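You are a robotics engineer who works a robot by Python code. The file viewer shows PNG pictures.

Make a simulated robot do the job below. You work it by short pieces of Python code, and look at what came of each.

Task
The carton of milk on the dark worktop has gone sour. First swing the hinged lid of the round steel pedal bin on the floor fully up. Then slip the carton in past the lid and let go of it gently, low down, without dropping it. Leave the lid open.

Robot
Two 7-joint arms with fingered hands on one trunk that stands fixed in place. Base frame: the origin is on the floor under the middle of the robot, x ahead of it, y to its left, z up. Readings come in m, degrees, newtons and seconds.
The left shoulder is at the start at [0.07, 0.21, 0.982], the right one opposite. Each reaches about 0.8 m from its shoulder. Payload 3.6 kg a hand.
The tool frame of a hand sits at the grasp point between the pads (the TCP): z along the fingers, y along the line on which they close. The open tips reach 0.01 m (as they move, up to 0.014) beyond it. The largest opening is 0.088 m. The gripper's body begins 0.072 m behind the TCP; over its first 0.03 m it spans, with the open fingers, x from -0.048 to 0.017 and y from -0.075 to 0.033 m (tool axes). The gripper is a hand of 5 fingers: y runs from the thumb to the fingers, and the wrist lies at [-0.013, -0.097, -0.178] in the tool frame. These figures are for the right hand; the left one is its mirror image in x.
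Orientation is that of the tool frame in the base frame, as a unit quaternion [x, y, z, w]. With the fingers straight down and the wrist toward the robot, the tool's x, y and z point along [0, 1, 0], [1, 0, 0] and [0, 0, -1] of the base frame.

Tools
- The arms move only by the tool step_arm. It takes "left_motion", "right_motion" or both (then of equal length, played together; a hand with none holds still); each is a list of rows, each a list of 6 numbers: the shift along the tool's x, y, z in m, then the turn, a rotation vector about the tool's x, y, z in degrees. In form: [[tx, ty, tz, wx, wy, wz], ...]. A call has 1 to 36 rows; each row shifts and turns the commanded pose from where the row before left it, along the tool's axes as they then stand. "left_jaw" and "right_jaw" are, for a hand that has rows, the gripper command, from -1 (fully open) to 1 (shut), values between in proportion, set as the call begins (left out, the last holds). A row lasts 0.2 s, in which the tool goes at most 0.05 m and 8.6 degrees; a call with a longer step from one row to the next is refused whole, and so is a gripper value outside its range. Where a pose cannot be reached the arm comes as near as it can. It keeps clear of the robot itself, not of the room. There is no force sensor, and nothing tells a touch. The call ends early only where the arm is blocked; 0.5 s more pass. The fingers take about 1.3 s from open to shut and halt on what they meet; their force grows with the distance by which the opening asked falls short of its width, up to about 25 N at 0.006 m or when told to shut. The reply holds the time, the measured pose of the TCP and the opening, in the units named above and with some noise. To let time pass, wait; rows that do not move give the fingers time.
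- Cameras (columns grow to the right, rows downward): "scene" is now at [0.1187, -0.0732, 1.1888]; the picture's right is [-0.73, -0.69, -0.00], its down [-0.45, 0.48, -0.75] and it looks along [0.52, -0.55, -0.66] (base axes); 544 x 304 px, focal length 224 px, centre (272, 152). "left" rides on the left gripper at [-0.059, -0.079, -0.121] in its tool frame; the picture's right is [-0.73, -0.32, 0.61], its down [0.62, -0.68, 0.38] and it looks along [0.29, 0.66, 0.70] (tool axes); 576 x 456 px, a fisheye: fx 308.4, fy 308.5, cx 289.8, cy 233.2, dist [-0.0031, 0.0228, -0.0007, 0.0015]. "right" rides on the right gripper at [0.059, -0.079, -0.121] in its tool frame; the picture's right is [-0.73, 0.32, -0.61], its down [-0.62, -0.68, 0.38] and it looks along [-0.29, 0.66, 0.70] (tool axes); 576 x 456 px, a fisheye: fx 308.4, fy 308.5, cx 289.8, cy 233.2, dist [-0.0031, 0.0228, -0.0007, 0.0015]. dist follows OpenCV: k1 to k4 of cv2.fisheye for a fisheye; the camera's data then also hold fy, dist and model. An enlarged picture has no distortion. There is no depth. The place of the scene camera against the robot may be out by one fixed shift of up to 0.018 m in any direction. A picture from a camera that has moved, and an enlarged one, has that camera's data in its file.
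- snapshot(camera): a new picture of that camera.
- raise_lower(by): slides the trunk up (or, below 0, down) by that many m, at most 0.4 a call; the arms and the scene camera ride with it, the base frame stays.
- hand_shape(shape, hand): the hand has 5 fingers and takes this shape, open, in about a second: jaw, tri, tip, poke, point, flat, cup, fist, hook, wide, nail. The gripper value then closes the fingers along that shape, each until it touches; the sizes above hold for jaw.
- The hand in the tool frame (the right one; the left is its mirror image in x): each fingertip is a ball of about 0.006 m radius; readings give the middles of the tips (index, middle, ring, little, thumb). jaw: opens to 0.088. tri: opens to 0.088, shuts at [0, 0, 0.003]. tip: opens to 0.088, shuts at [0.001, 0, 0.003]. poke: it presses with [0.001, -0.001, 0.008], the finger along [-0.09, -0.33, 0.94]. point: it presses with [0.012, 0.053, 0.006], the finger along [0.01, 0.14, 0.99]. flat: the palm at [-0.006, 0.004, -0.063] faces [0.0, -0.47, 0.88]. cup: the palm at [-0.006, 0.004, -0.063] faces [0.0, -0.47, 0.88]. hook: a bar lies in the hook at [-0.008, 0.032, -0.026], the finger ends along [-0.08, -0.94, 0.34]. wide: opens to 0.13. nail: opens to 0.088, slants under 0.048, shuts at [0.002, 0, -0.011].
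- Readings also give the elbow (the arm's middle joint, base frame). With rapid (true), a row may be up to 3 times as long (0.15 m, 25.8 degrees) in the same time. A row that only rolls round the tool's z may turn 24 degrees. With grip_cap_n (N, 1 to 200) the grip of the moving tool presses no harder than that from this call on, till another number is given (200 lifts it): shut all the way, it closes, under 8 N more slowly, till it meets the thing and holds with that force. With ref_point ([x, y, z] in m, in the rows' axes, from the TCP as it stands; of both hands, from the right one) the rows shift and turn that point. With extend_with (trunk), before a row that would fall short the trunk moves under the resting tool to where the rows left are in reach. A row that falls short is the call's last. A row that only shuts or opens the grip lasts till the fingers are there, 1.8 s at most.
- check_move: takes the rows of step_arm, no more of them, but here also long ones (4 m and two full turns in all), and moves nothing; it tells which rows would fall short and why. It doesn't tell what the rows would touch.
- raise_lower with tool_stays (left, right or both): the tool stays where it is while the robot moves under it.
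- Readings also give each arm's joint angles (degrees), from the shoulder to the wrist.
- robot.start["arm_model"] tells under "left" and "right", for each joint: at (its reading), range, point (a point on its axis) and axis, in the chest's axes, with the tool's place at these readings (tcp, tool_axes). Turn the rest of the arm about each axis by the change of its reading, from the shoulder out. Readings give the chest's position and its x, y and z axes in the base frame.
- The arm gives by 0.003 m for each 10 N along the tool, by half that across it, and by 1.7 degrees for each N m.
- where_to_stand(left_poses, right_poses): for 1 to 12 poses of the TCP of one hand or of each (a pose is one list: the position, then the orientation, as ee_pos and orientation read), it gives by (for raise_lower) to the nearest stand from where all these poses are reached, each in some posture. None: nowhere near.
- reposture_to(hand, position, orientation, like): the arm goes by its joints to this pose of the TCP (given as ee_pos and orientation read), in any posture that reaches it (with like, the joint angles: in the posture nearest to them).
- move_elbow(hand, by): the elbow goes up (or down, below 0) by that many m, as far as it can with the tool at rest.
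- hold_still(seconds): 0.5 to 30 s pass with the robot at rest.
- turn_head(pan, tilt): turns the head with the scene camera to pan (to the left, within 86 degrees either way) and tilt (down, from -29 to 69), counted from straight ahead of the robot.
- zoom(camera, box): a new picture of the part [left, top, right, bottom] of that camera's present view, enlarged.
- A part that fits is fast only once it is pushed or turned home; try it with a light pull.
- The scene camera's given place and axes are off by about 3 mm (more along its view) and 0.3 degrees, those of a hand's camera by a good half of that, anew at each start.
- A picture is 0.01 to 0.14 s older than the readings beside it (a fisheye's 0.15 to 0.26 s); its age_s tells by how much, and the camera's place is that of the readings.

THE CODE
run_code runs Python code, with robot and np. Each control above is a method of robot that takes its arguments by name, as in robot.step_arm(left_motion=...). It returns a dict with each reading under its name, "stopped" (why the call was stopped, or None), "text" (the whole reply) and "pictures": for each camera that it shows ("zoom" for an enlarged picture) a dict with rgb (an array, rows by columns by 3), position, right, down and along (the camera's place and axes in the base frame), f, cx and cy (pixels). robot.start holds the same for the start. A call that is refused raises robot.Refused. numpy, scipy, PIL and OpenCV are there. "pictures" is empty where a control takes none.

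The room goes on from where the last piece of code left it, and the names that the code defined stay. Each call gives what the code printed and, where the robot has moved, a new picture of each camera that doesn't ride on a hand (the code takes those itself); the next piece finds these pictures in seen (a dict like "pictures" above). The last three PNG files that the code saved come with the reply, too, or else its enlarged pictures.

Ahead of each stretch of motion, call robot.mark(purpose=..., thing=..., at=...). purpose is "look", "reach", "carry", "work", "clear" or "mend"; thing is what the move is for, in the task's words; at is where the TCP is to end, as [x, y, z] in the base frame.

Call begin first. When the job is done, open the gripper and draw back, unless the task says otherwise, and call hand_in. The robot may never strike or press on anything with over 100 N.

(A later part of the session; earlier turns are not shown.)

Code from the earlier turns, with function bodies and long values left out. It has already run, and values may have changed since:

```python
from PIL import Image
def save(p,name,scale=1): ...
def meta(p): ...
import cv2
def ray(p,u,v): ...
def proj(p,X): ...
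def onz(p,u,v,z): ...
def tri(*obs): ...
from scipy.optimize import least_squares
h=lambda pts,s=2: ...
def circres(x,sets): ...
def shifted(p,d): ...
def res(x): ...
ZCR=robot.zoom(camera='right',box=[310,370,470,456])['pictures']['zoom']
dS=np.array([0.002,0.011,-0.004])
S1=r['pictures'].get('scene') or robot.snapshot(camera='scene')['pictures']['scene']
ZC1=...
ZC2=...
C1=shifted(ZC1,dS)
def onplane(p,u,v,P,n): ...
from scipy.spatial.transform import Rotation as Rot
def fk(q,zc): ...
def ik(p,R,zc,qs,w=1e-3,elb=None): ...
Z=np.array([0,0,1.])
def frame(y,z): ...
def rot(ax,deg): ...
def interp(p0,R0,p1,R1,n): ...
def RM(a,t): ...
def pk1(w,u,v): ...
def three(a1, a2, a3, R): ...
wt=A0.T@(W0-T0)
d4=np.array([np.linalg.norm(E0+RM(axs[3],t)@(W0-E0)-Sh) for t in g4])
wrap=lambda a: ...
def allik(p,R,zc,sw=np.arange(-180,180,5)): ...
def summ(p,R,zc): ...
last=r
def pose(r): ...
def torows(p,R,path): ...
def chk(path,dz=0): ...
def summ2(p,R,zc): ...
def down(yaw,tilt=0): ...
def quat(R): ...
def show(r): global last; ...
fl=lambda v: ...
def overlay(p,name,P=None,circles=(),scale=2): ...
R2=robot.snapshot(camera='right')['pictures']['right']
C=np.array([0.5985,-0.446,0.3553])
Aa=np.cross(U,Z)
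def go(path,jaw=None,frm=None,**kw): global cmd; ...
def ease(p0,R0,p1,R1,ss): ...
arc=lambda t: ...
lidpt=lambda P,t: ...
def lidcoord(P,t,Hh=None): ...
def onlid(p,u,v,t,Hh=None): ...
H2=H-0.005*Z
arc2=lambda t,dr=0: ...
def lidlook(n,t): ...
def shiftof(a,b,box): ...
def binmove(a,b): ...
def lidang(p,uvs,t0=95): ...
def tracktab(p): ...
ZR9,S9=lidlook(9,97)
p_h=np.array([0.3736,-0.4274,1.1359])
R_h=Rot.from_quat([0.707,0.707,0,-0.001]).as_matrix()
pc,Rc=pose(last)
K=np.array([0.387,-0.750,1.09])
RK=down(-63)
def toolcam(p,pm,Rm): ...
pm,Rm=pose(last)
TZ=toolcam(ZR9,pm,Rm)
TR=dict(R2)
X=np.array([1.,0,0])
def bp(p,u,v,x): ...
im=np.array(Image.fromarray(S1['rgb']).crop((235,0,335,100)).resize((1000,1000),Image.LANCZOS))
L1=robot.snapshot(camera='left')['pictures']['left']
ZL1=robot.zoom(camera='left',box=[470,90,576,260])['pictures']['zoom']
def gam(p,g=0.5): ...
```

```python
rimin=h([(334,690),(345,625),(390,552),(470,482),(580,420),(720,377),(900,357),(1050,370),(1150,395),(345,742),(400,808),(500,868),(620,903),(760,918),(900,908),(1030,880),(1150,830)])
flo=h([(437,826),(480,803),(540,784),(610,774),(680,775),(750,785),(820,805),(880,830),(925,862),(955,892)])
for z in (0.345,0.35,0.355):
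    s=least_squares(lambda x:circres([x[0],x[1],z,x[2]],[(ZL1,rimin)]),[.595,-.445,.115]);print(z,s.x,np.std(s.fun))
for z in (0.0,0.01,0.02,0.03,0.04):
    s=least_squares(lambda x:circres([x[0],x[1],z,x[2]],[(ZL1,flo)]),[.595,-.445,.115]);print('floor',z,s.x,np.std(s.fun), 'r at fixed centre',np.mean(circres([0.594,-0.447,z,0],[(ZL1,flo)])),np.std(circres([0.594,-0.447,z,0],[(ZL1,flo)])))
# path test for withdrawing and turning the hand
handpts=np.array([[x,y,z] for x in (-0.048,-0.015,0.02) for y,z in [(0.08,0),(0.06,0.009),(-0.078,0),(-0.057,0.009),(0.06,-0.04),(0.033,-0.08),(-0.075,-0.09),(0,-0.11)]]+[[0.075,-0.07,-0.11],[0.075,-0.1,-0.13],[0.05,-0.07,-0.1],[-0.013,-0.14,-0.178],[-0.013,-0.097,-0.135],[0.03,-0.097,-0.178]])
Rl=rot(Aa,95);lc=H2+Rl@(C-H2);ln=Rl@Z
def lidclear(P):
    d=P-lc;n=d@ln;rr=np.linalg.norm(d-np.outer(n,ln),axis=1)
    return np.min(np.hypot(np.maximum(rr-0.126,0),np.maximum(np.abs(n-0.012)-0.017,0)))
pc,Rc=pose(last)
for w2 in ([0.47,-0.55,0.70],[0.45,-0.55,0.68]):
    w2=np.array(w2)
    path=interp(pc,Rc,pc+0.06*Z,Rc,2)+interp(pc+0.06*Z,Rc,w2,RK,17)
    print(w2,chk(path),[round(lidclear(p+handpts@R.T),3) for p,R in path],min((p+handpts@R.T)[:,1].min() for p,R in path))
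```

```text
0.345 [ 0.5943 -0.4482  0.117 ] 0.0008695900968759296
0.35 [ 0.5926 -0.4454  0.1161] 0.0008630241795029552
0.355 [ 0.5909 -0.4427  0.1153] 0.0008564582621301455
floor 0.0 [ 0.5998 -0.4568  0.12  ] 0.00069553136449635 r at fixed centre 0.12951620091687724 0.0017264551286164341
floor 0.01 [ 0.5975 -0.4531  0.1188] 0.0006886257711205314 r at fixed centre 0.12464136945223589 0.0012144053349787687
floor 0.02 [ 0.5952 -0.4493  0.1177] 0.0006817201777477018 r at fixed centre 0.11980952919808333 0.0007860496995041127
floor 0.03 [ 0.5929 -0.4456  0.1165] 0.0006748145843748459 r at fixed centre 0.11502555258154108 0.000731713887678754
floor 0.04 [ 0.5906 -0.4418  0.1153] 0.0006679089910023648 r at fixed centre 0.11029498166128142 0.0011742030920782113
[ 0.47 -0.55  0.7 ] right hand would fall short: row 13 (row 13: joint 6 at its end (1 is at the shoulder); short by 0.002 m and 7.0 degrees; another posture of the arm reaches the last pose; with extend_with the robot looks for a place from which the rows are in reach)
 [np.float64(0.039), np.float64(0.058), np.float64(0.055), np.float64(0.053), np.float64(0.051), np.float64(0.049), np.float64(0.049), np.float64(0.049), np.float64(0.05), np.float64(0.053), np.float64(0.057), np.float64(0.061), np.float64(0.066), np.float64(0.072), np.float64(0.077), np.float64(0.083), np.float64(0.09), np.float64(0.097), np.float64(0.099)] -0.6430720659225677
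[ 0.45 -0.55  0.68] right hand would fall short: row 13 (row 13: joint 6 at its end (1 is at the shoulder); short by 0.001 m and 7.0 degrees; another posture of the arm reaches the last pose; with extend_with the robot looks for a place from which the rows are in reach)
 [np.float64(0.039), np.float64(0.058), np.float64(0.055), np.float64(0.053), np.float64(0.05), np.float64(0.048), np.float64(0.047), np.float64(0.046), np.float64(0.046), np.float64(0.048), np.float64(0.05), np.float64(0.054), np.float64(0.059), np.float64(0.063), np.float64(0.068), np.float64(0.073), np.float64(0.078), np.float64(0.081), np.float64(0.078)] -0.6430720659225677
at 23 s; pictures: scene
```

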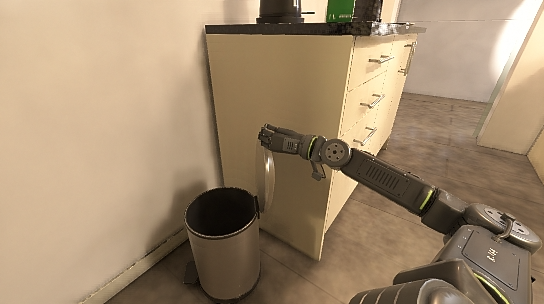

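```python
print('kettle',onz(C1,250/2,398/2,0.91),onz(C1,133/2,385/2,0.91),onz(C1,368/2,385/2,0.91))
Kc=np.array([0.386,-0.749,1.094]);RK=down(-63)
Kg=Kc+RK@np.array([0.004,-0.004,0])
def bez(P,s):
    P=[np.array(p,float) for p in P]
    while len(P)>1: P=[a+(b-a)*s for a,b in zip(P[:-1],P[1:])]
    return P[0]
def prof(n,a=2):
    v=np.ones(n)
    for i in range(a): v[i]=v[-1-i]=(i+1)/(a+1)
    return np.cumsum(v)/v.sum()
def curve(P,R0,R1,n,rend=1.0):
    rv=Rot.from_matrix(R1@R0.T).as_rotvec()
    return [(bez(P,s),Rot.from_rotvec(rv*min(1,s/rend)).as_matrix()@R0) for s in prof(n)]
def cartclear(P):
    d=np.abs((P-np.array([Kc[0],Kc[1],1.0]))@RK)-np.array([0.035,0.035,0.135])
    return np.min(np.linalg.norm(np.maximum(d,0),axis=1))
for rise in (0.5,0.55,0.6):
    p0=pc+rise*Z;preK=Kg+0.085*Z-0.02*RK[:,1]
    for mid in ([0.44,-0.62,1.2],[0.42,-0.66,1.22]):
        path=curve([p0,mid,preK],Rc,RK,19)
        print(rise,mid,chk(path+interp(preK,RK,Kg,RK,3)+interp(Kg,RK,Kg+0.04*Z,RK,1),-rise).strip(),round(min(cartclear(p+handpts@R.T) for p,R in path),3))
```

```text
kettle [ 0.6453 -0.8532  0.91  ] [ 0.7353 -0.8273  0.91  ] [ 0.591  -0.9324  0.91  ]
0.5 [0.44, -0.62, 1.2] every row is in reach 0.035
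0.5 [0.42, -0.66, 1.22] right hand would fall short: row 15 (row 15: joint 6 at its end (1 is at the shoulder); short by 0.008 m and 6.0 degrees; another posture of the arm reaches the last pose; with extend_with the robot looks for a place from which the rows are in reach) 0.035
0.55 [0.44, -0.62, 1.2] every row is in reach 0.035
0.55 [0.42, -0.66, 1.22] every row is in reach 0.035
0.6 [0.44, -0.62, 1.2] every row is in reach 0.035
0.6 [0.42, -0.66, 1.22] every row is in reach 0.035
at 23 s; pictures: scene
```

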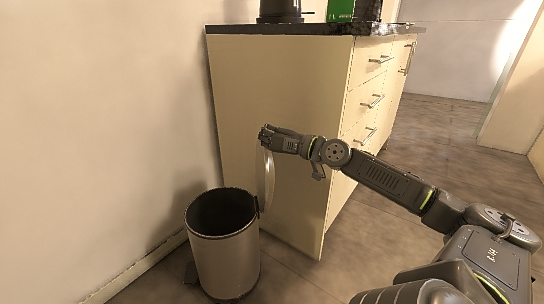

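```python
robot.mark(purpose='clear',thing='hinged lid of the pedal bin',at=fl(pc+0.4*Z))
r=robot.hand_shape(shape='wide',hand='right');show(r);print(r['right_fingertips'])
r=robot.raise_lower(by=0.4);show(r)
S10=robot.zoom(camera='scene',box=[150,190,330,304])['pictures']['zoom'];save(S10,'S10.png',2)
robot.mark(purpose='reach',thing='carton of milk',at=fl(Kg))
r=robot.raise_lower(by=0.15);show(r)
L2=robot.snapshot(camera='left')['pictures']['left']
uv=proj(L2,[C,C*[1,1,0.05]]);print(uv)
ZL2=robot.zoom(camera='left',box=[int(uv[0,0]-38),int(uv[0,1]-38),min(576,int(uv[0,0]+45)),int(uv[1,1]+32)])['pictures']['zoom'];save(gam(ZL2),'ZL2.png',2)
uv=proj(shifted(robot.snapshot(camera='scene')['pictures']['scene'],dS),[[0.386,-0.749,1.135],[0.386,-0.749,0.9]]);print(uv)
ZC3=robot.zoom(camera='scene',box=[int(uv[:,0].mean()-40),int(uv[0,1]-12),int(uv[:,0].mean()+40),int(uv[1,1]+14)])['pictures']['zoom'];save(ZC3,'ZC3.png',2)
```

```text
stopped None t 23.5 pos [0.4701, -0.5491, 0.6093] w 0.1258 q [124.7, 117.2, -115.5, 112.2, 115.7, -11.8, -115.4] elb [-0.0186, -0.496, 0.5748] chest [0.0018, -0.0016, 0.6493]
[[0.0043, 0.0679, -0.0097], [-0.0103, 0.0671, -0.0096], [-0.0235, 0.0659, -0.01], [-0.0386, 0.0605, -0.026], [-0.0011, -0.0683, -0.0104]]
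stopped None t 28.7 pos [0.4694, -0.5486, 1.0093] w 0.1292 q [124.6, 117.3, -115.4, 112.4, 115.3, -11.8, -115.0] elb [-0.0196, -0.495, 0.9706] chest [0.0017, -0.002, 1.0485]
stopped None t 31.1 pos [0.4701, -0.5489, 1.1587] w 0.1292 q [125.0, 117.3, -115.7, 112.4, 114.4, -11.8, -114.2] elb [-0.0193, -0.4944, 1.1191] chest [0.0021, -0.0024, 1.1984]
[[540.5438 253.3076]
 [533.7961 277.076 ]]
[[324.6074 129.5302]
 [317.8646 186.0767]]
at 31 s; pictures: scene, S10.png, ZL2.png, ZC3.png
```

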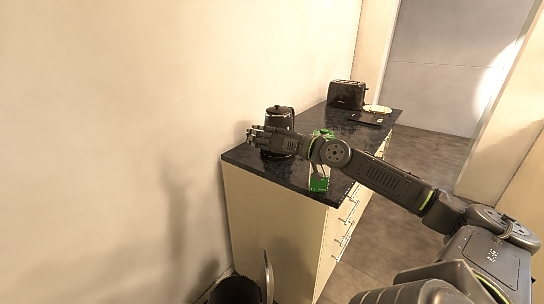

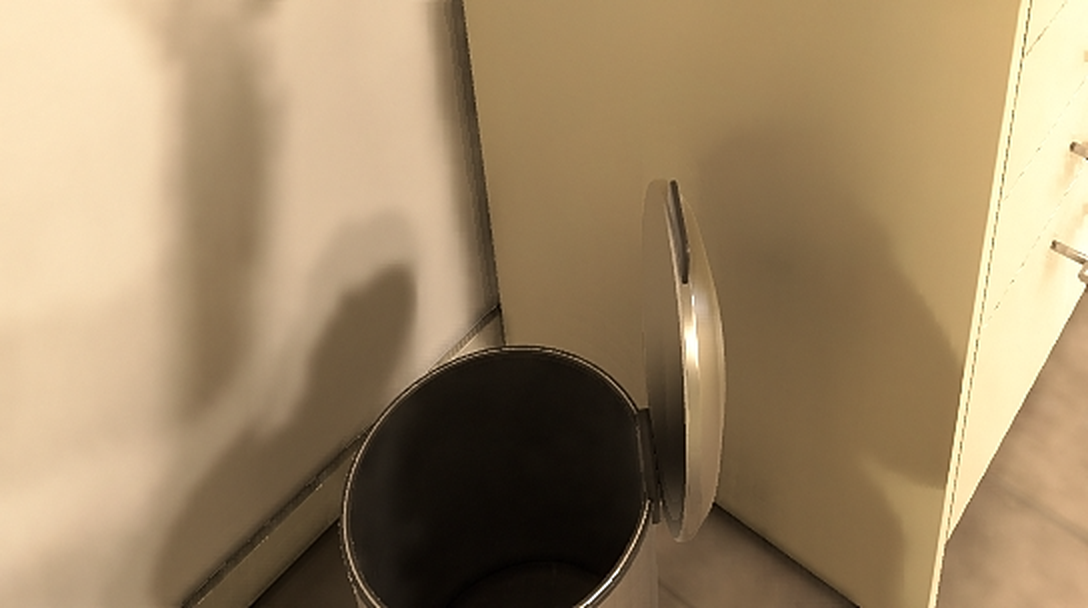

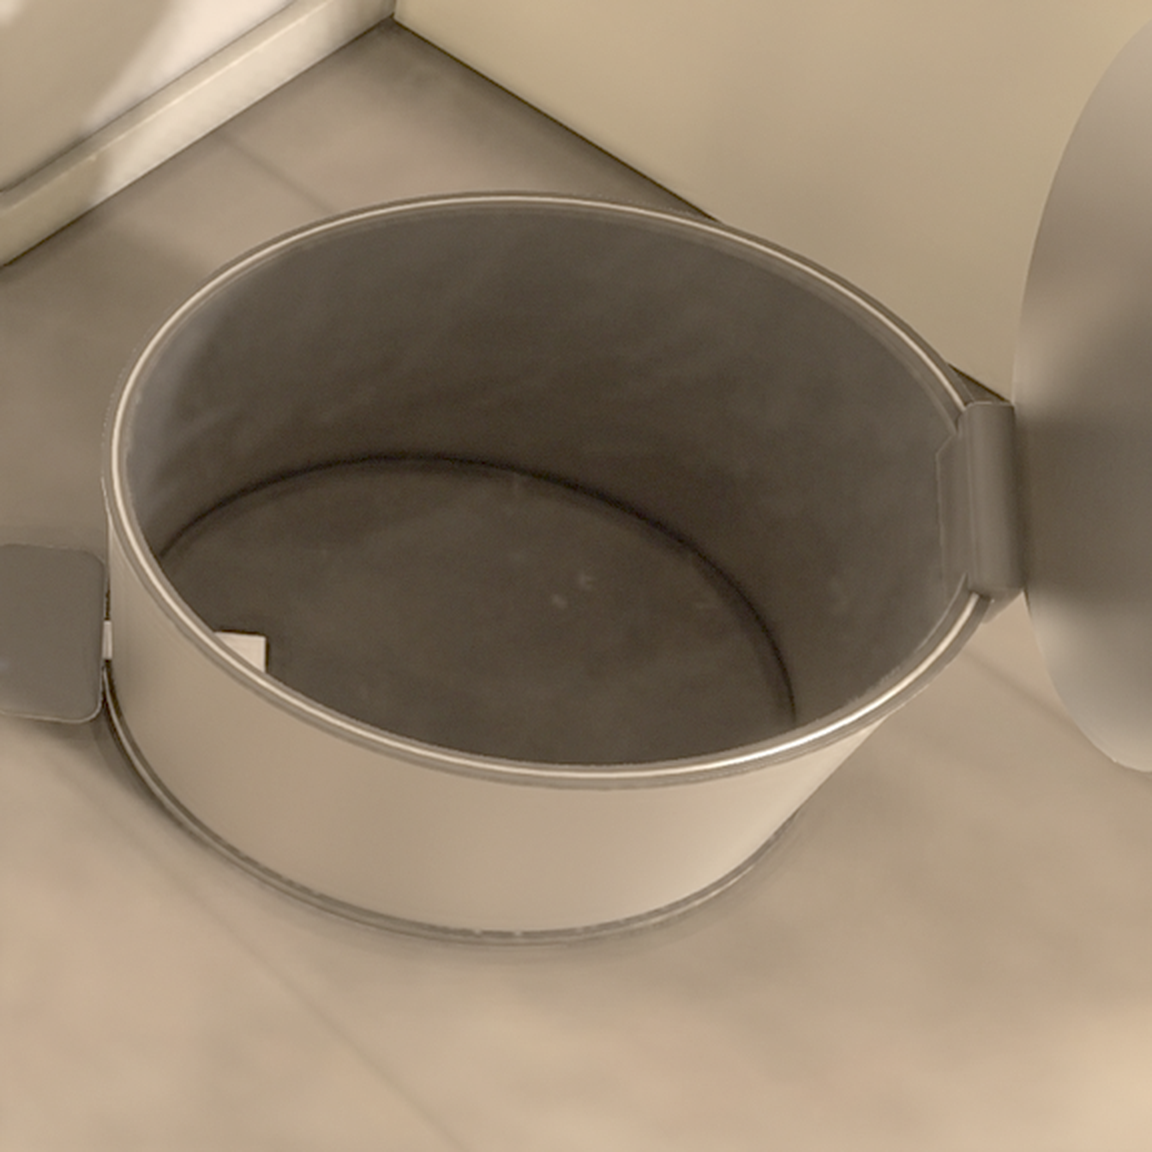

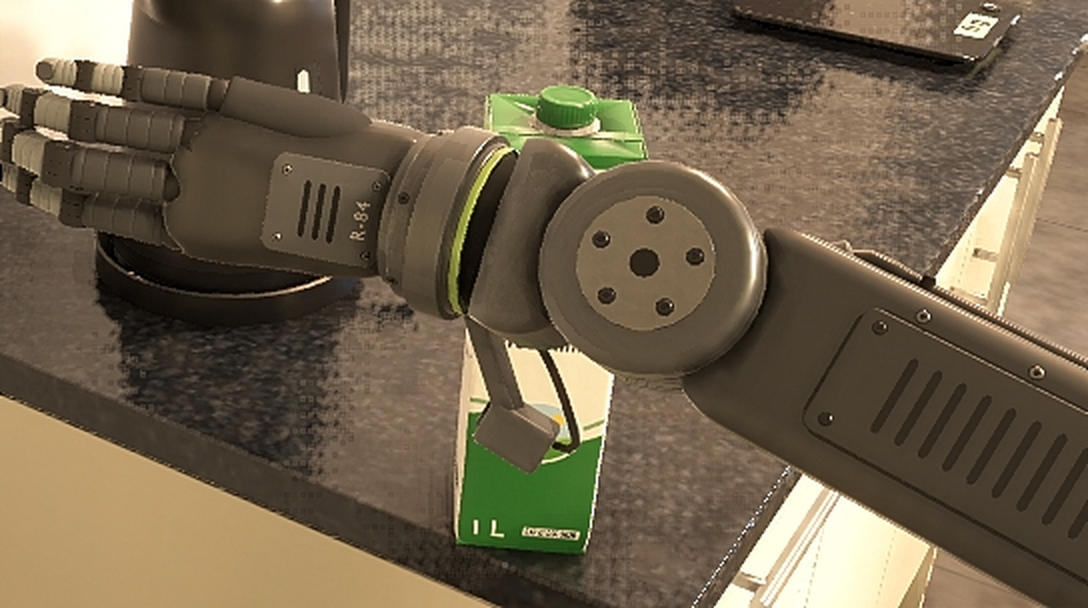

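```python
cmd=pose(last)
preK=Kg+0.085*Z-0.02*RK[:,1]
path=curve([cmd[0],[0.44,-0.62,1.205],preK],cmd[1],RK,19)
rows=torows(*cmd,path);print(max(np.linalg.norm(x[3:]) for x in rows))
t=robot.check_move(right_motion=rows)['text'];print(t[:200])
if t.startswith('every'):
    robot.mark(purpose='reach',thing='carton of milk',at=fl(Kg))
    r=go(path,jaw=-0.65,grip_cap_n=200);print(r['right_fingertips'])
    R11=robot.snapshot(camera='right')['pictures']['right']
    def cbox(c,R,hw=0.034,z0=0.897,z1=1.119): return [np.array([c[0],c[1],z])+sx*hw*R[:,0]+sy*hw*R[:,1] for z in (z0,z1) for sx,sy in ((1,1),(1,-1),(-1,-1),(-1,1))]
    overlay(R11,'R11.png',cbox(Kc,RK))
    uv=proj(R11,cbox(Kc,RK));lo=uv.min(0)-15;hi=uv.max(0)+15
    ZR11=robot.zoom(camera='right',box=[int(max(0,lo[0])),int(max(0,lo[1])),int(min(576,hi[0])),int(min(456,hi[1]))])['pictures']['zoom'];overlay(ZR11,'ZR11.png',cbox(Kc,RK))
    ZC4=robot.zoom(camera='scene',box=[281,100,361,200])['pictures']['zoom'];overlay(shifted(ZC4,dS),'ZC4.png',cbox(Kc,RK))
```

```text
7.659968403956718
every row is in reach
right fingertips at the last pose, as now bent (base frame): [[0.414, -0.786, 1.191], [0.401, -0.794, 1.19], [0.39, -0.8, 1.193], [0.373, -0.803, 1.212], [0.345, -0.663, 1.193]]
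stopped None t 36.9 pos [0.3794, -0.7274, 1.1791] w 0.1072 q [20.8, 99.4, -3.0, 69.2, 68.7, -81.1, 38.0] elb [0.0807, -0.514, 1.2587] chest [0.0024, -0.0035, 1.2025]
err [ 0.0007 -0.0016  0.0001] [0.1 0.4 0.2]
[[0.0047, 0.0583, -0.0026], [-0.0097, 0.0608, -0.0034], [-0.0229, 0.0603, -0.0048], [-0.0366, 0.0573, -0.0225], [-0.0008, -0.0598, -0.0042]]
at 37 s; pictures: scene, R11.png, ZR11.png, ZC4.png
```

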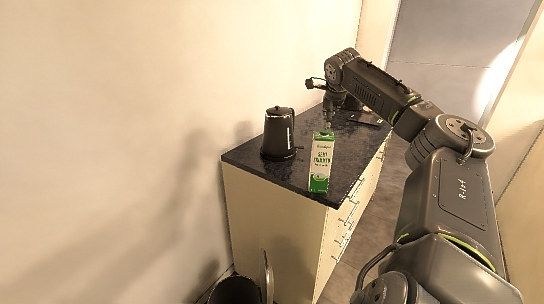

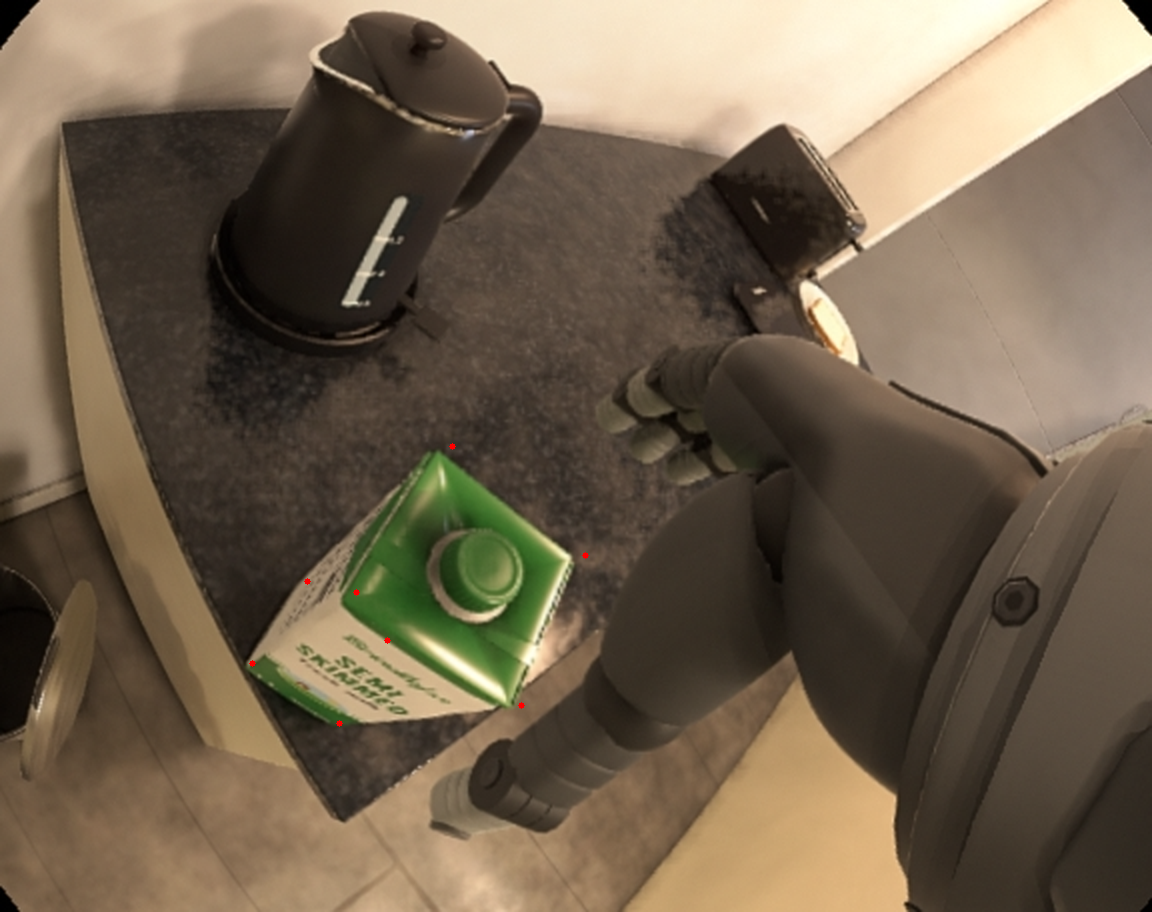

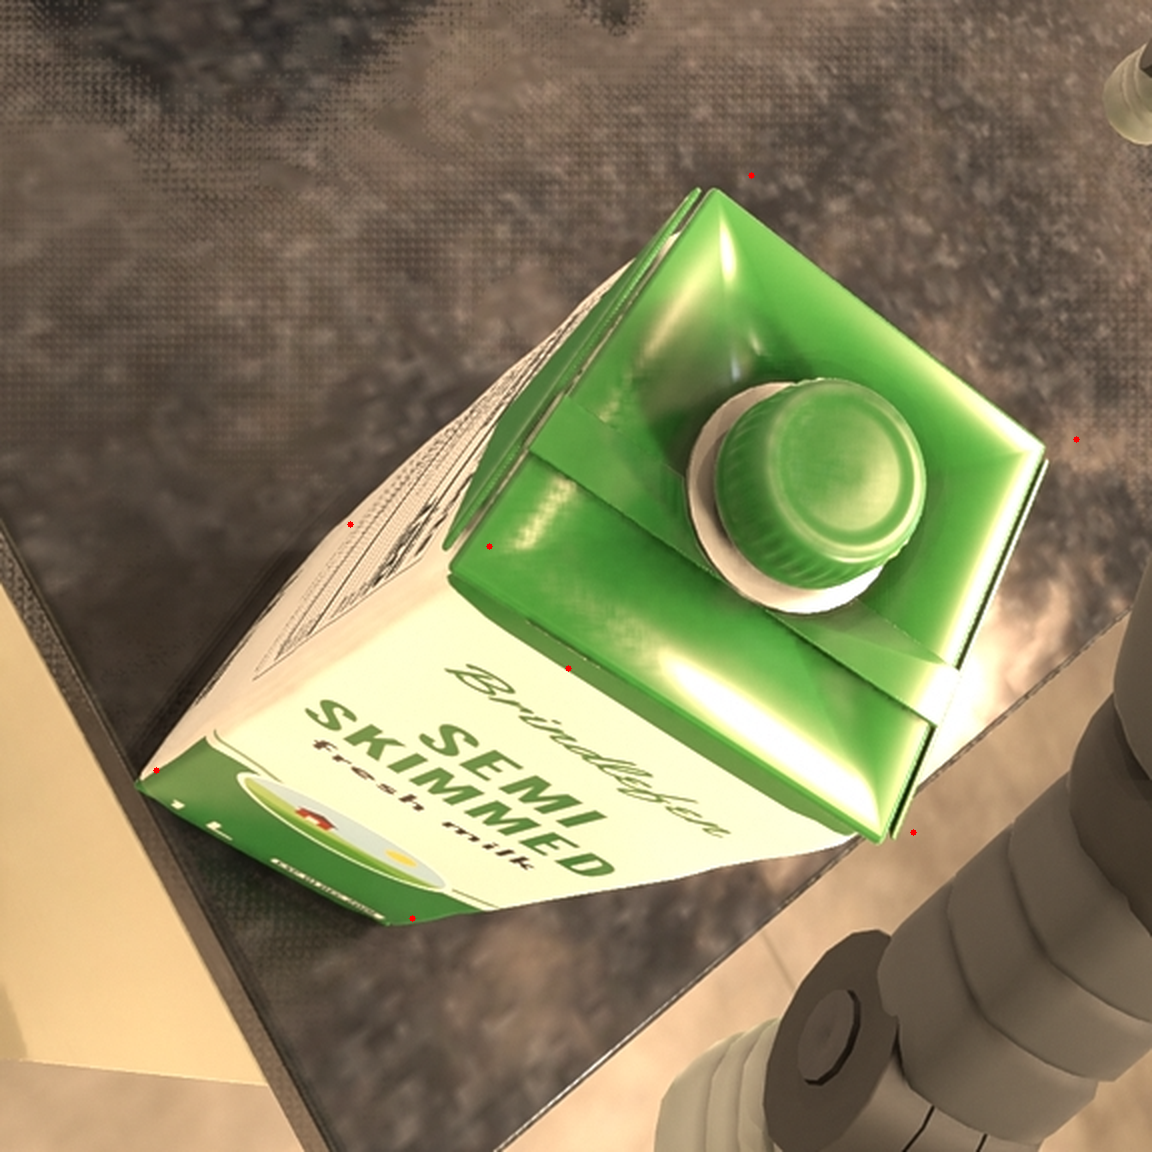

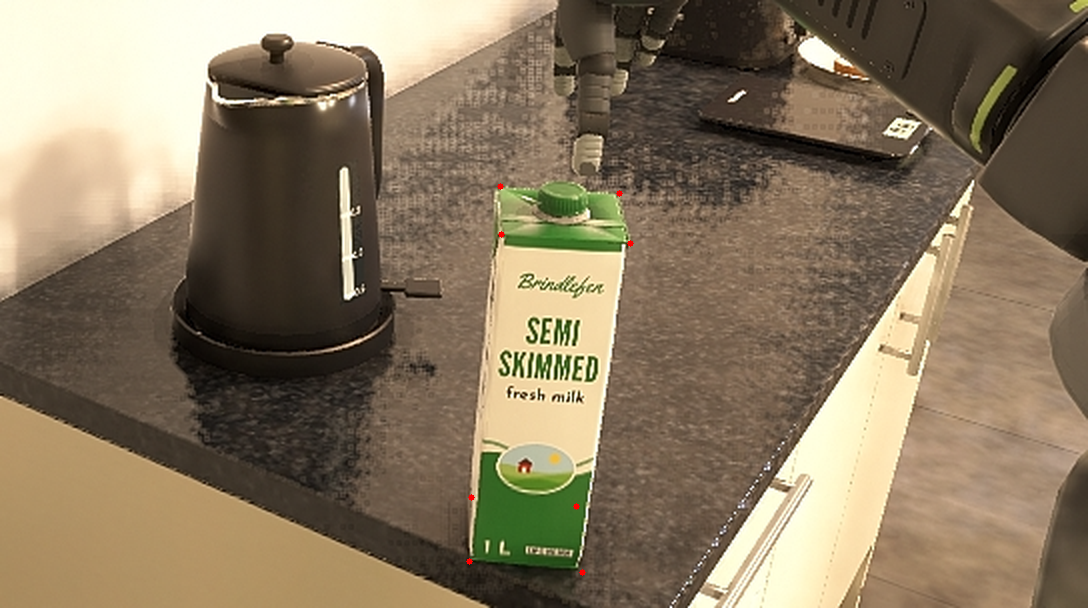

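```python
C4=shifted(ZC4,dS)
def cpts(x):
    R=down(x[2]);return np.array([np.array([x[0],x[1],z])+sx*x[3]*R[:,0]+sy*x[4]*R[:,1] for z in (x[5],x[6]) for sx,sy in ((1,1),(1,-1),(-1,-1),(-1,1))])
obs=[(ZR11,4,713,188),(ZR11,5,450,572),(ZR11,6,881,843),(ZR11,7,1045,447),(ZR11,1,136,784),(ZR11,2,390,926),
     (ZCR,1,108,437),(ZCR,2,137,744)]
sobs=[(ZC4,4,501,188),(ZC4,5,502,236),(ZC4,6,626,244),(ZC4,7,617,195),(ZC4,1,473,561),(ZC4,2,578,571),
      (ZC1,1,456,563),(ZC1,2,574,571),(ZC2,5,388,311),(ZC2,6,676,314),(ZC2,4,375,272),(ZC2,7,640,275)]
def f(x):
    P=cpts(x);r=[]
    for p,i,u,v in obs:
        o,d=ray(p,u/2,v/2);w=P[i]-o;r+=list(w-d*(d@w))
    for p,i,u,v in sobs:
        o,d=ray(shifted(p,x[7:10]),u/2,v/2);w=P[i]-o;r+=list(0.7*(w-d*(d@w)))
    r+=list(0.2*(x[7:10]-dS))
    return np.array(r)
s=least_squares(f,[0.386,-0.749,-63,0.034,0.034,0.897,1.119,*dS]);print(s.x,np.std(s.fun));cx=s.x
for z in (1.115,1.118,1.121): print(z,[onz(ZR11,u/2,v/2,z) for u,v in [(713,188),(450,572),(881,843),(1045,447)]])
```

```text
[  0.3867  -0.7416 -62.1585   0.0325   0.0327   0.9026   1.1218   0.0041   0.0127  -0.0021] 0.0003387086417969431
1.115 [array([ 0.4329, -0.7595,  1.115 ]), array([ 0.4005, -0.6993,  1.115 ]), array([ 0.3409, -0.7315,  1.115 ]), array([ 0.3725, -0.7915,  1.115 ])]
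1.118 [array([ 0.4322, -0.7574,  1.118 ]), array([ 0.4004, -0.6982,  1.118 ]), array([ 0.3418, -0.7299,  1.118 ]), array([ 0.3728, -0.7889,  1.118 ])]
1.121 [array([ 0.4316, -0.7553,  1.121 ]), array([ 0.4003, -0.6971,  1.121 ]), array([ 0.3426, -0.7283,  1.121 ]), array([ 0.3732, -0.7863,  1.121 ])]
at 37 s; pictures: none, as the robot has not moved
```

```python
Kc=np.array([0.3867,-0.7422,1.094]);RK=down(-62.2)
Kg=Kc+RK@np.array([0.005,-0.004,0])
cmd=pose(last)
path=curve([cmd[0],Kg+0.05*Z,Kg],cmd[1],RK,6)
robot.mark(purpose='reach',thing='carton of milk',at=fl(Kg))
r=go(path)
BOX2=[150,150,400,440]
ZR12=robot.zoom(camera='right',box=BOX2)['pictures']['zoom'];overlay(ZR12,'ZR12.png',cpts(cx))
pm,Rm=pose(last);print('carton centre in tool',Rm.T@(np.array([0.3867,-0.7422,1.121])-pm))
```

```text
stopped None t 38.6 pos [0.387, -0.7354, 1.0946] w 0.1072 q [23.6, 102.8, -26.3, 72.3, 76.3, -63.2, 45.4] elb [0.0739, -0.5122, 1.2608] chest [0.002, -0.002, 1.1993]
err [-0.0023  0.0009  0.0006] [-0.1 -0.4 -0.3]
carton centre in tool [-0.0033  0.006  -0.0264]
at 39 s; pictures: scene, ZR12.png
```

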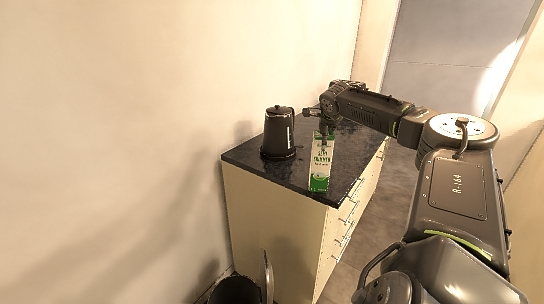

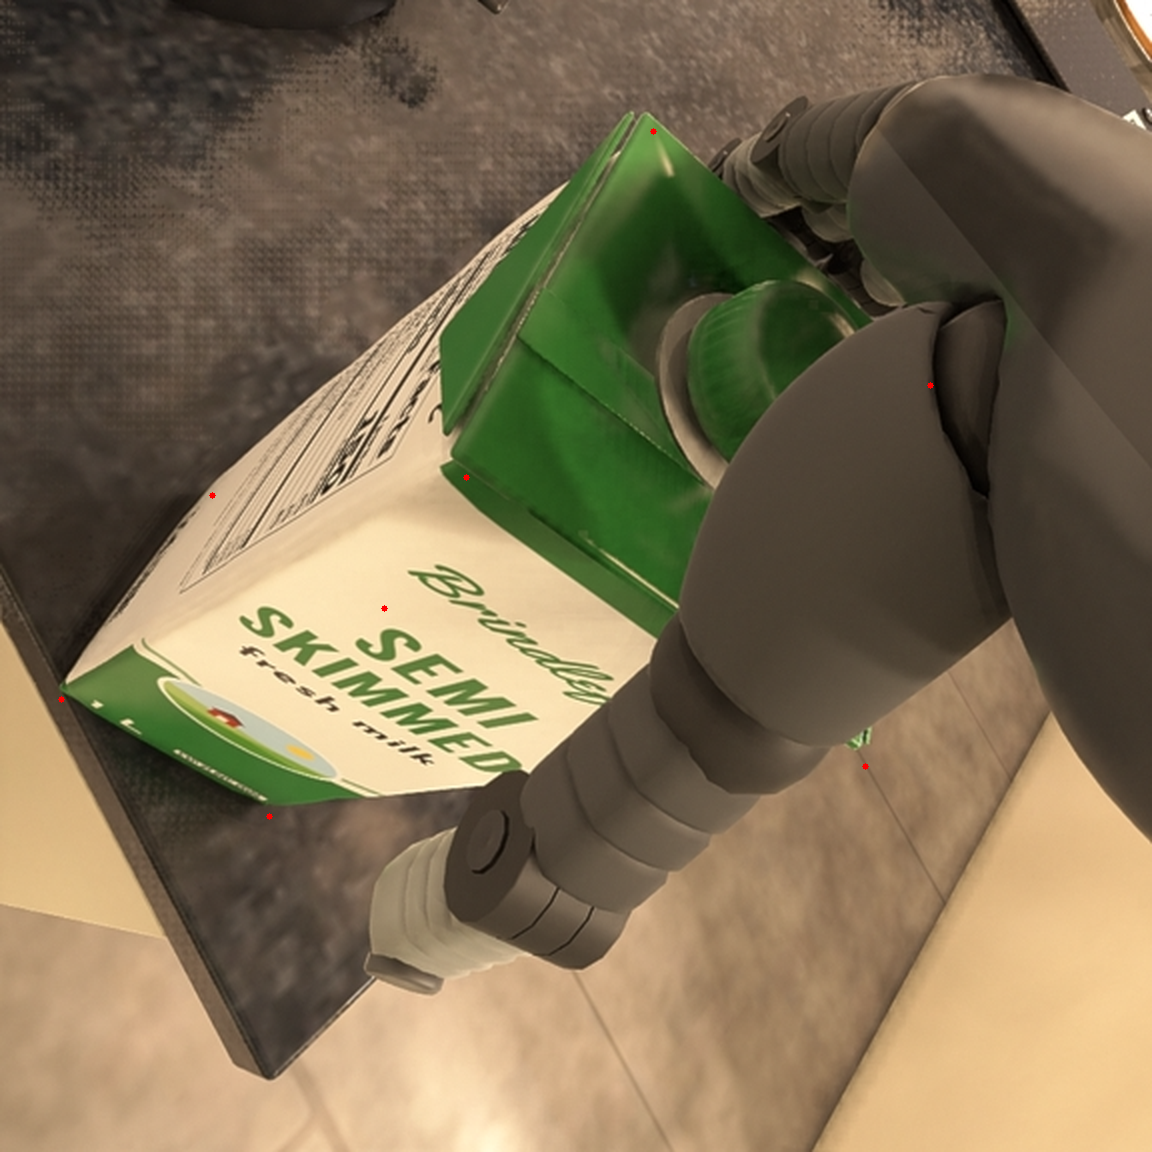

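```python
r=go([cmd],jaw=1,grip_cap_n=200);print(r['right_fingertips'])
ZR13=robot.zoom(camera='right',box=BOX2)['pictures']['zoom'];overlay(ZR13,'ZR13.png',cpts(cx))
ZC5=robot.zoom(camera='scene',box=[281,100,361,200])['pictures']['zoom'];overlay(shifted(ZC5,dS),'ZC5.png',cpts(cx))
```

```text
stopped None t 41.8 pos [0.3889, -0.7348, 1.0955] w 0.06 q [23.5, 102.7, -26.0, 72.1, 76.4, -63.4, 45.1] elb [0.0731, -0.5115, 1.2602] chest [0.0018, -0.0019, 1.1993]
err [-0.0004  0.0015  0.0015] [-0.  -0.4 -0.1]
[[0.0049, 0.0481, 0.002], [-0.0105, 0.0418, 0.0029], [-0.0221, 0.0422, 0.0001], [-0.0356, 0.0461, -0.015], [-0.0003, -0.0307, 0.0031]]
at 42 s; pictures: scene, ZR13.png, ZC5.png
```

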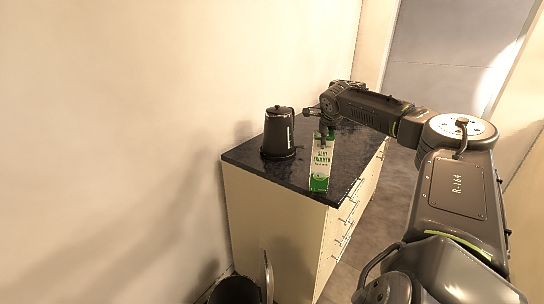

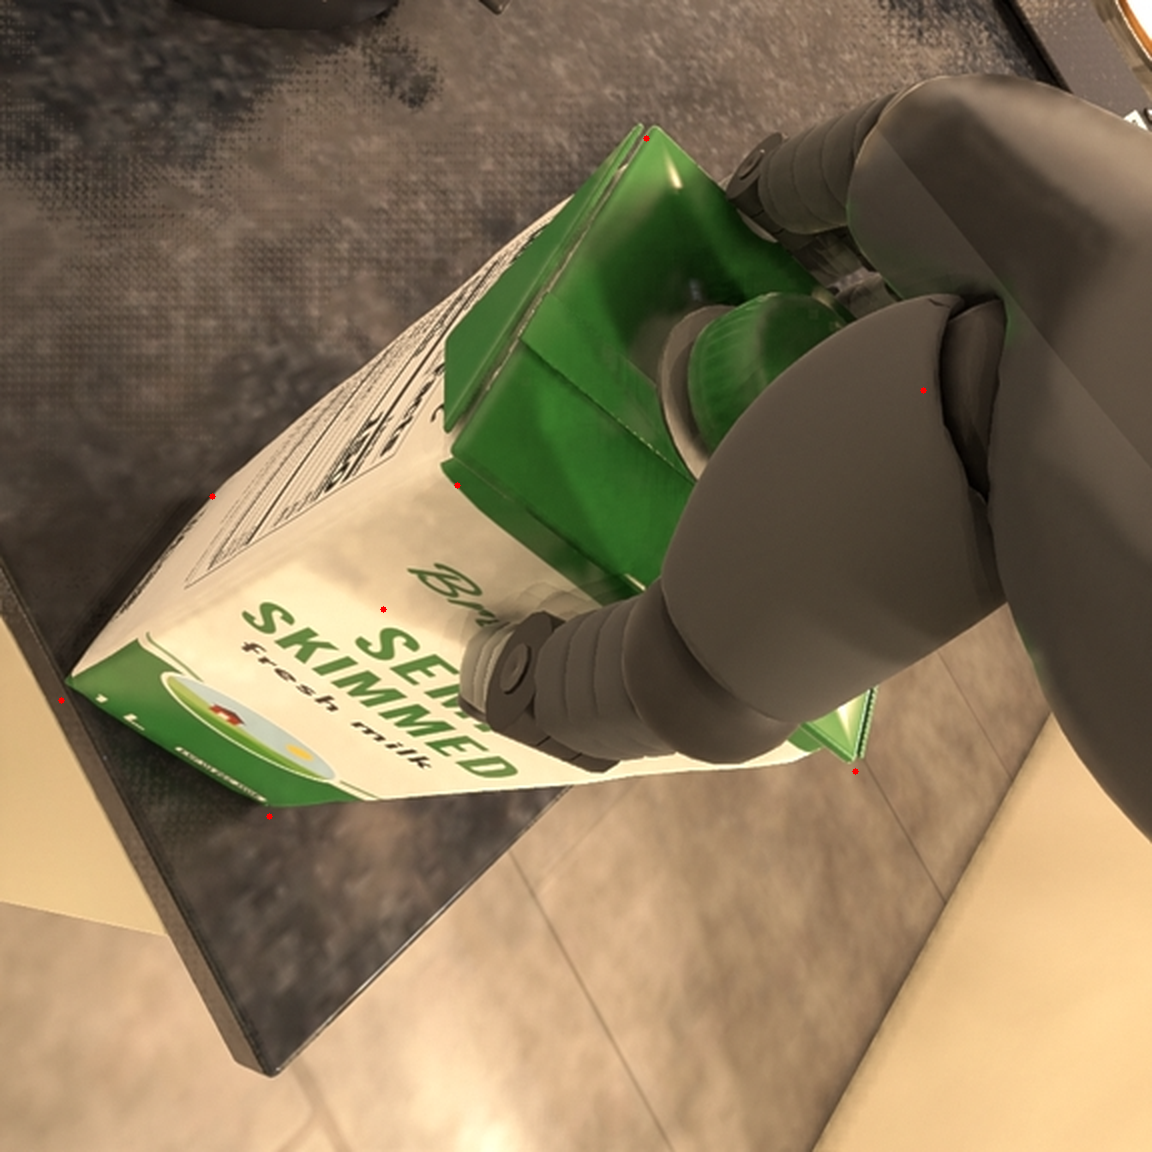

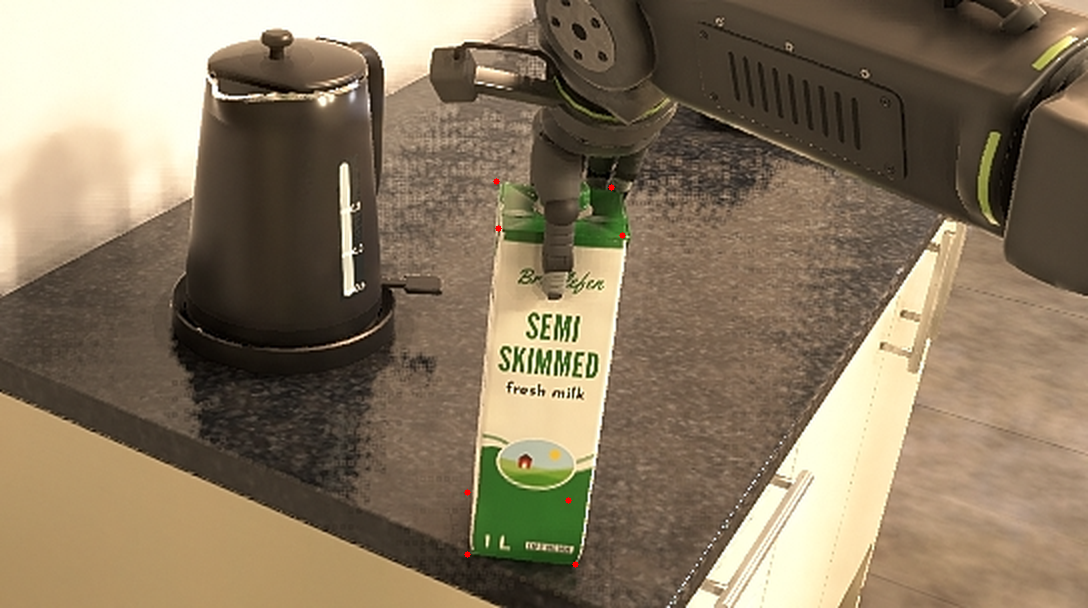

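```python
pG,RG=pose(last)
cmd=(pG,RG)
robot.mark(purpose='carry',thing='carton of milk',at=[0.61,-0.47,0.226])
r=go([(pG+d*Z,RG) for d in (0.005,0.015,0.025)]);print(r['right_fingertips'])
ZR14=robot.zoom(camera='right',box=BOX2)['pictures']['zoom'];save(ZR14,'ZR14.png',2)
print('slip px',shiftof(ZR13,ZR14,(100,280,220,400)),shiftof(ZR13,ZR14,(215,50,350,240)))
Cb=np.array([0.598,-0.446,0.35])
def segpts(a,b,n=25): return a+np.linspace(0,1,n)[:,None]*(b-a)
def rimclear(P):
    rr=np.hypot(P[:,0]-Cb[0],P[:,1]-Cb[1]);return np.min(np.hypot(np.maximum(np.abs(rr-0.1205)-0.0045,0),np.maximum(P[:,2]-0.351,0)))
for psi in (-35,-48,-62,-75):
    Rb=down(psi);pb=Cb-Rb@np.array([0.008,-0.028,0]);pb[2]=0.226
    for zc in (0.62,0.68):
        o=[x for x in allik(pb,Rb,zc,sw=np.arange(-170,-50,15)) if x[2][5]<0]
        W=pb+Rb@wt
        print(psi,zc,[(int(x[0]),'B%d'%(x[2][1]>90),int(x[1]),round(float(lidclear(segpts(W,x[3]))),3)) for x in o],'rim',round(rimclear(segpts(W,o[0][3])),3) if o else None)
```

```text
stopped None t 43.0 pos [0.3876, -0.7354, 1.1195] w 0.0653 q [22.4, 102.7, -20.4, 71.1, 75.8, -67.2, 43.2] elb [0.0738, -0.5135, 1.2622] chest [0.0026, -0.0041, 1.1988]
err [-0.0013 -0.0006 -0.001 ] [0. 0. 0.]
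[[0.0053, 0.0498, 0.0022], [-0.0101, 0.0409, 0.0046], [-0.0243, 0.041, 0.001], [-0.0361, 0.0488, -0.0169], [0.0001, -0.0324, 0.0032]]
slip px [0.034  7.5081] [-6.9778  8.6983]
Traceback (most recent call last):
  File "code37", line 14, in <module>
    o=[x for x in allik(pb,Rb,zc,sw=np.arange(-170,-50,15)) if x[2][5]<0]
                  ~~~~~^^^^^^^^^^^^^^^^^^^^^^^^^^^^^^^^^^^^
  File "code10", line 24, in allik
    if d>d4[im] or d<d4[-1]: return []
       ^^^^^^^^
ValueError: The truth value of an array with more than one element is ambiguous. Use a.any() or a.all()
at 43 s; pictures: scene, ZR14.png
```

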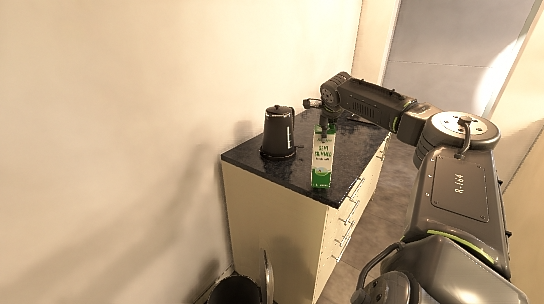

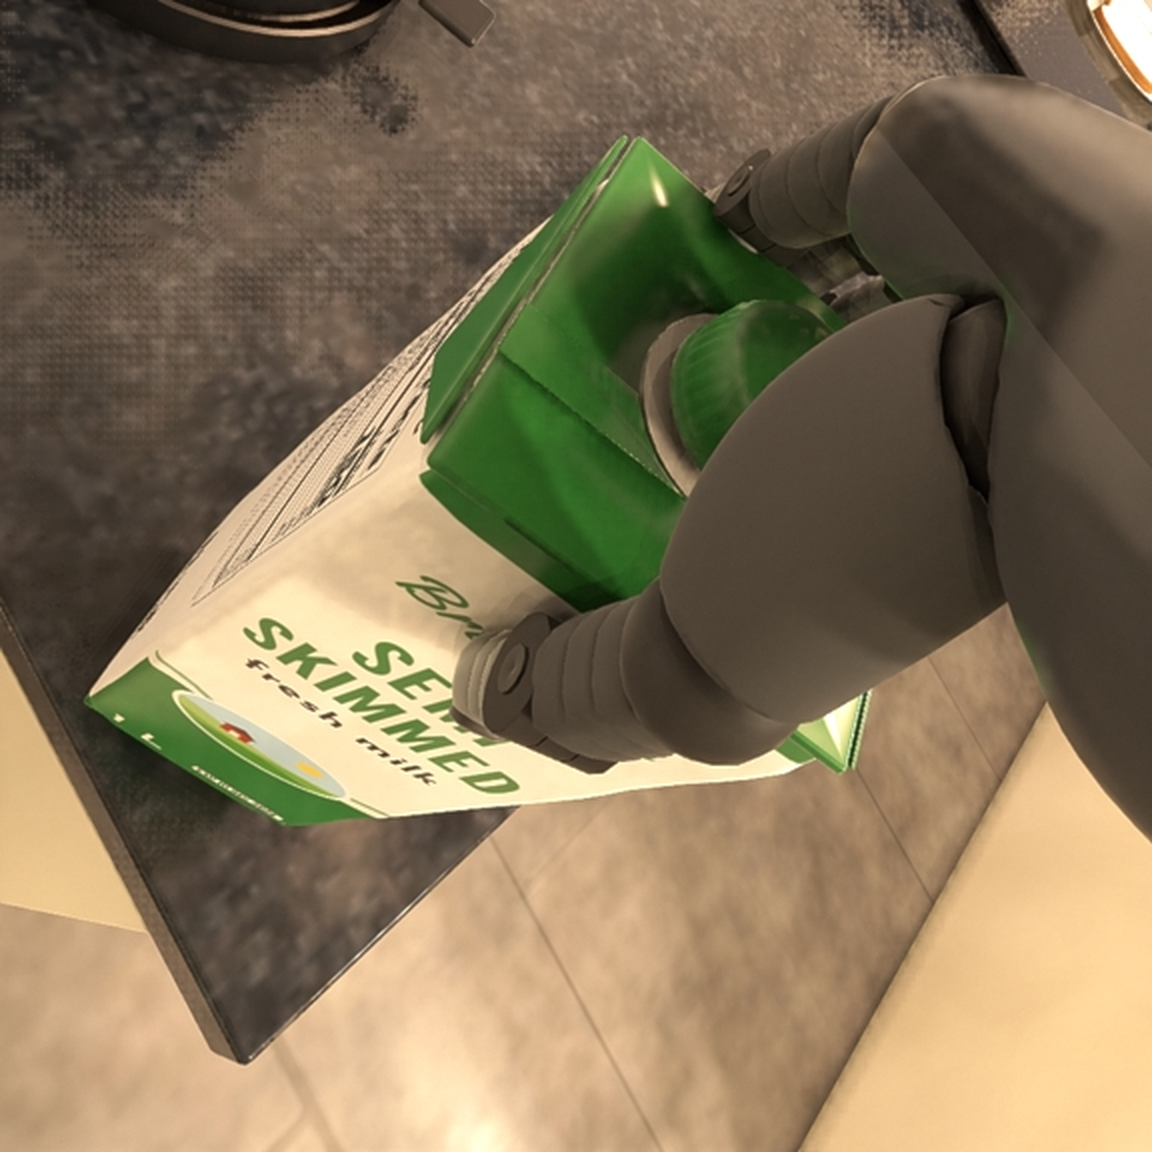

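```python
import time
im=int(np.argmax(d4))
time.sleep(1.5)
rr=robot.zoom(camera='right',box=BOX2);ZR15=rr['pictures']['zoom']
print(rr.get('time_s'),'creep px',shiftof(ZR14,ZR15,(100,280,220,400)),shiftof(ZR14,ZR15,(215,50,350,240)))
pm,Rm=pose(last)
TZ2=toolcam(ZR14,pm,Rm)
cb=np.array([[sx*0.0325,sy*0.0327,z] for z in (0.2195,0) for sx,sy in ((1,1),(1,-1),(-1,-1),(-1,1))])
def inhand(uvs):
    def f(x):
        P=cb@Rot.from_rotvec(x[3:]).as_matrix().T+x[:3]
        return np.concatenate([proj(TZ2,P[i])[0]-np.array(uv)/2 for i,uv in uvs.items()])
    s=least_squares(f,[0,0.005,-0.026,0,0,0]);x=s.x;R=Rot.from_rotvec(x[3:]).as_matrix()
    print('top',x[:3],'rot',np.degrees(x[3:]).round(1),'bottom',x[:3]+R@[0,0,0.2195],'res',np.std(s.fun).round(2));return x[:3],R
inhand({4:(645,113),5:(452,457),6:(866,748),1:(62,689),2:(270,806)})
inhand({4:(653,126),5:(453,453),6:(853,762),1:(66,682),2:(270,807)})
tp,tR=inhand({4:(638,138),5:(428,465),6:(843,771),1:(86,703),2:(285,826)})
for psi in (-35,-48,-62,-75):
    Rb=down(psi);pb=Cb-Rb@np.array([0.008,-0.028,0]);pb[2]=0.226
    for zc in (0.62,0.68):
        o=[x for x in allik(pb,Rb,zc,sw=np.arange(-170,-50,15)) if x[2][5]<0]
        W=pb+Rb@wt
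        print(psi,zc,[(int(x[0]),'B%d'%(x[2][1]>90),int(x[1]),round(float(lidclear(segpts(W,x[3]))),3)) for x in o],'rim',round(rimclear(segpts(W,o[0][3])),3) if o else None)
```

```text
None creep px [-0.0061 -0.0029] [ 0.007  -0.0024]
top [-0.0014  0.0054 -0.0283] rot [-0.1 -0.6 -0.6] bottom [-0.0039  0.0057  0.1912] res 0.83
top [-0.003   0.0054 -0.0265] rot [-0.4 -0.6  1.6] bottom [-0.0053  0.0067  0.1929] res 0.73
top [-0.0023  0.0039 -0.0249] rot [-0.3 -2.7  2. ] bottom [-0.0128  0.005   0.1943] res 0.69
-35 0.62 [(-140, 'B0', 4, 0.041), (-125, 'B0', 22, 0.031), (-110, 'B0', 42, 0.026), (-95, 'B0', 36, 0.026), (-80, 'B0', 31, 0.03), (-65, 'B0', 27, 0.037)] rim 0.069
-35 0.68 [(-140, 'B0', 11, 0.052), (-125, 'B0', 29, 0.045), (-110, 'B0', 41, 0.041), (-95, 'B0', 41, 0.04), (-80, 'B0', 41, 0.042), (-65, 'B0', 38, 0.046)] rim 0.069
-48 0.62 [(-140, 'B0', 4, 0.053), (-125, 'B0', 22, 0.043), (-110, 'B0', 33, 0.037), (-95, 'B0', 28, 0.037), (-80, 'B0', 23, 0.041), (-65, 'B0', 20, 0.048)] rim 0.069
-48 0.68 [(-140, 'B0', 11, 0.064), (-125, 'B0', 28, 0.058), (-110, 'B0', 40, 0.053), (-95, 'B0', 36, 0.052), (-80, 'B0', 33, 0.054), (-65, 'B0', 30, 0.058)] rim 0.069
-62 0.62 [(-140, 'B0', 4, 0.066), (-125, 'B0', 22, 0.055), (-110, 'B0', 24, 0.05), (-95, 'B0', 19, 0.048), (-80, 'B0', 15, 0.052), (-65, 'B0', 11, 0.059)] rim 0.069
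-62 0.68 [(-140, 'B0', 11, 0.079), (-125, 'B0', 28, 0.073), (-110, 'B0', 32, 0.068), (-95, 'B0', 28, 0.067), (-80, 'B0', 25, 0.068), (-65, 'B0', 23, 0.072)] rim 0.069
-75 0.62 [(-140, 'B0', 5, 0.078), (-125, 'B0', 22, 0.068), (-110, 'B0', 17, 0.061), (-95, 'B0', 12, 0.06), (-80, 'B0', 8, 0.063), (-65, 'B0', 5, 0.069)] rim 0.069
-75 0.68 [(-140, 'B0', 11, 0.094), (-125, 'B0', 28, 0.089), (-110, 'B0', 25, 0.085), (-95, 'B0', 22, 0.084), (-80, 'B0', 19, 0.084), (-65, 'B0', 17, 0.087)] rim 0.069
at 43 s; pictures: 119_zoom.png
```

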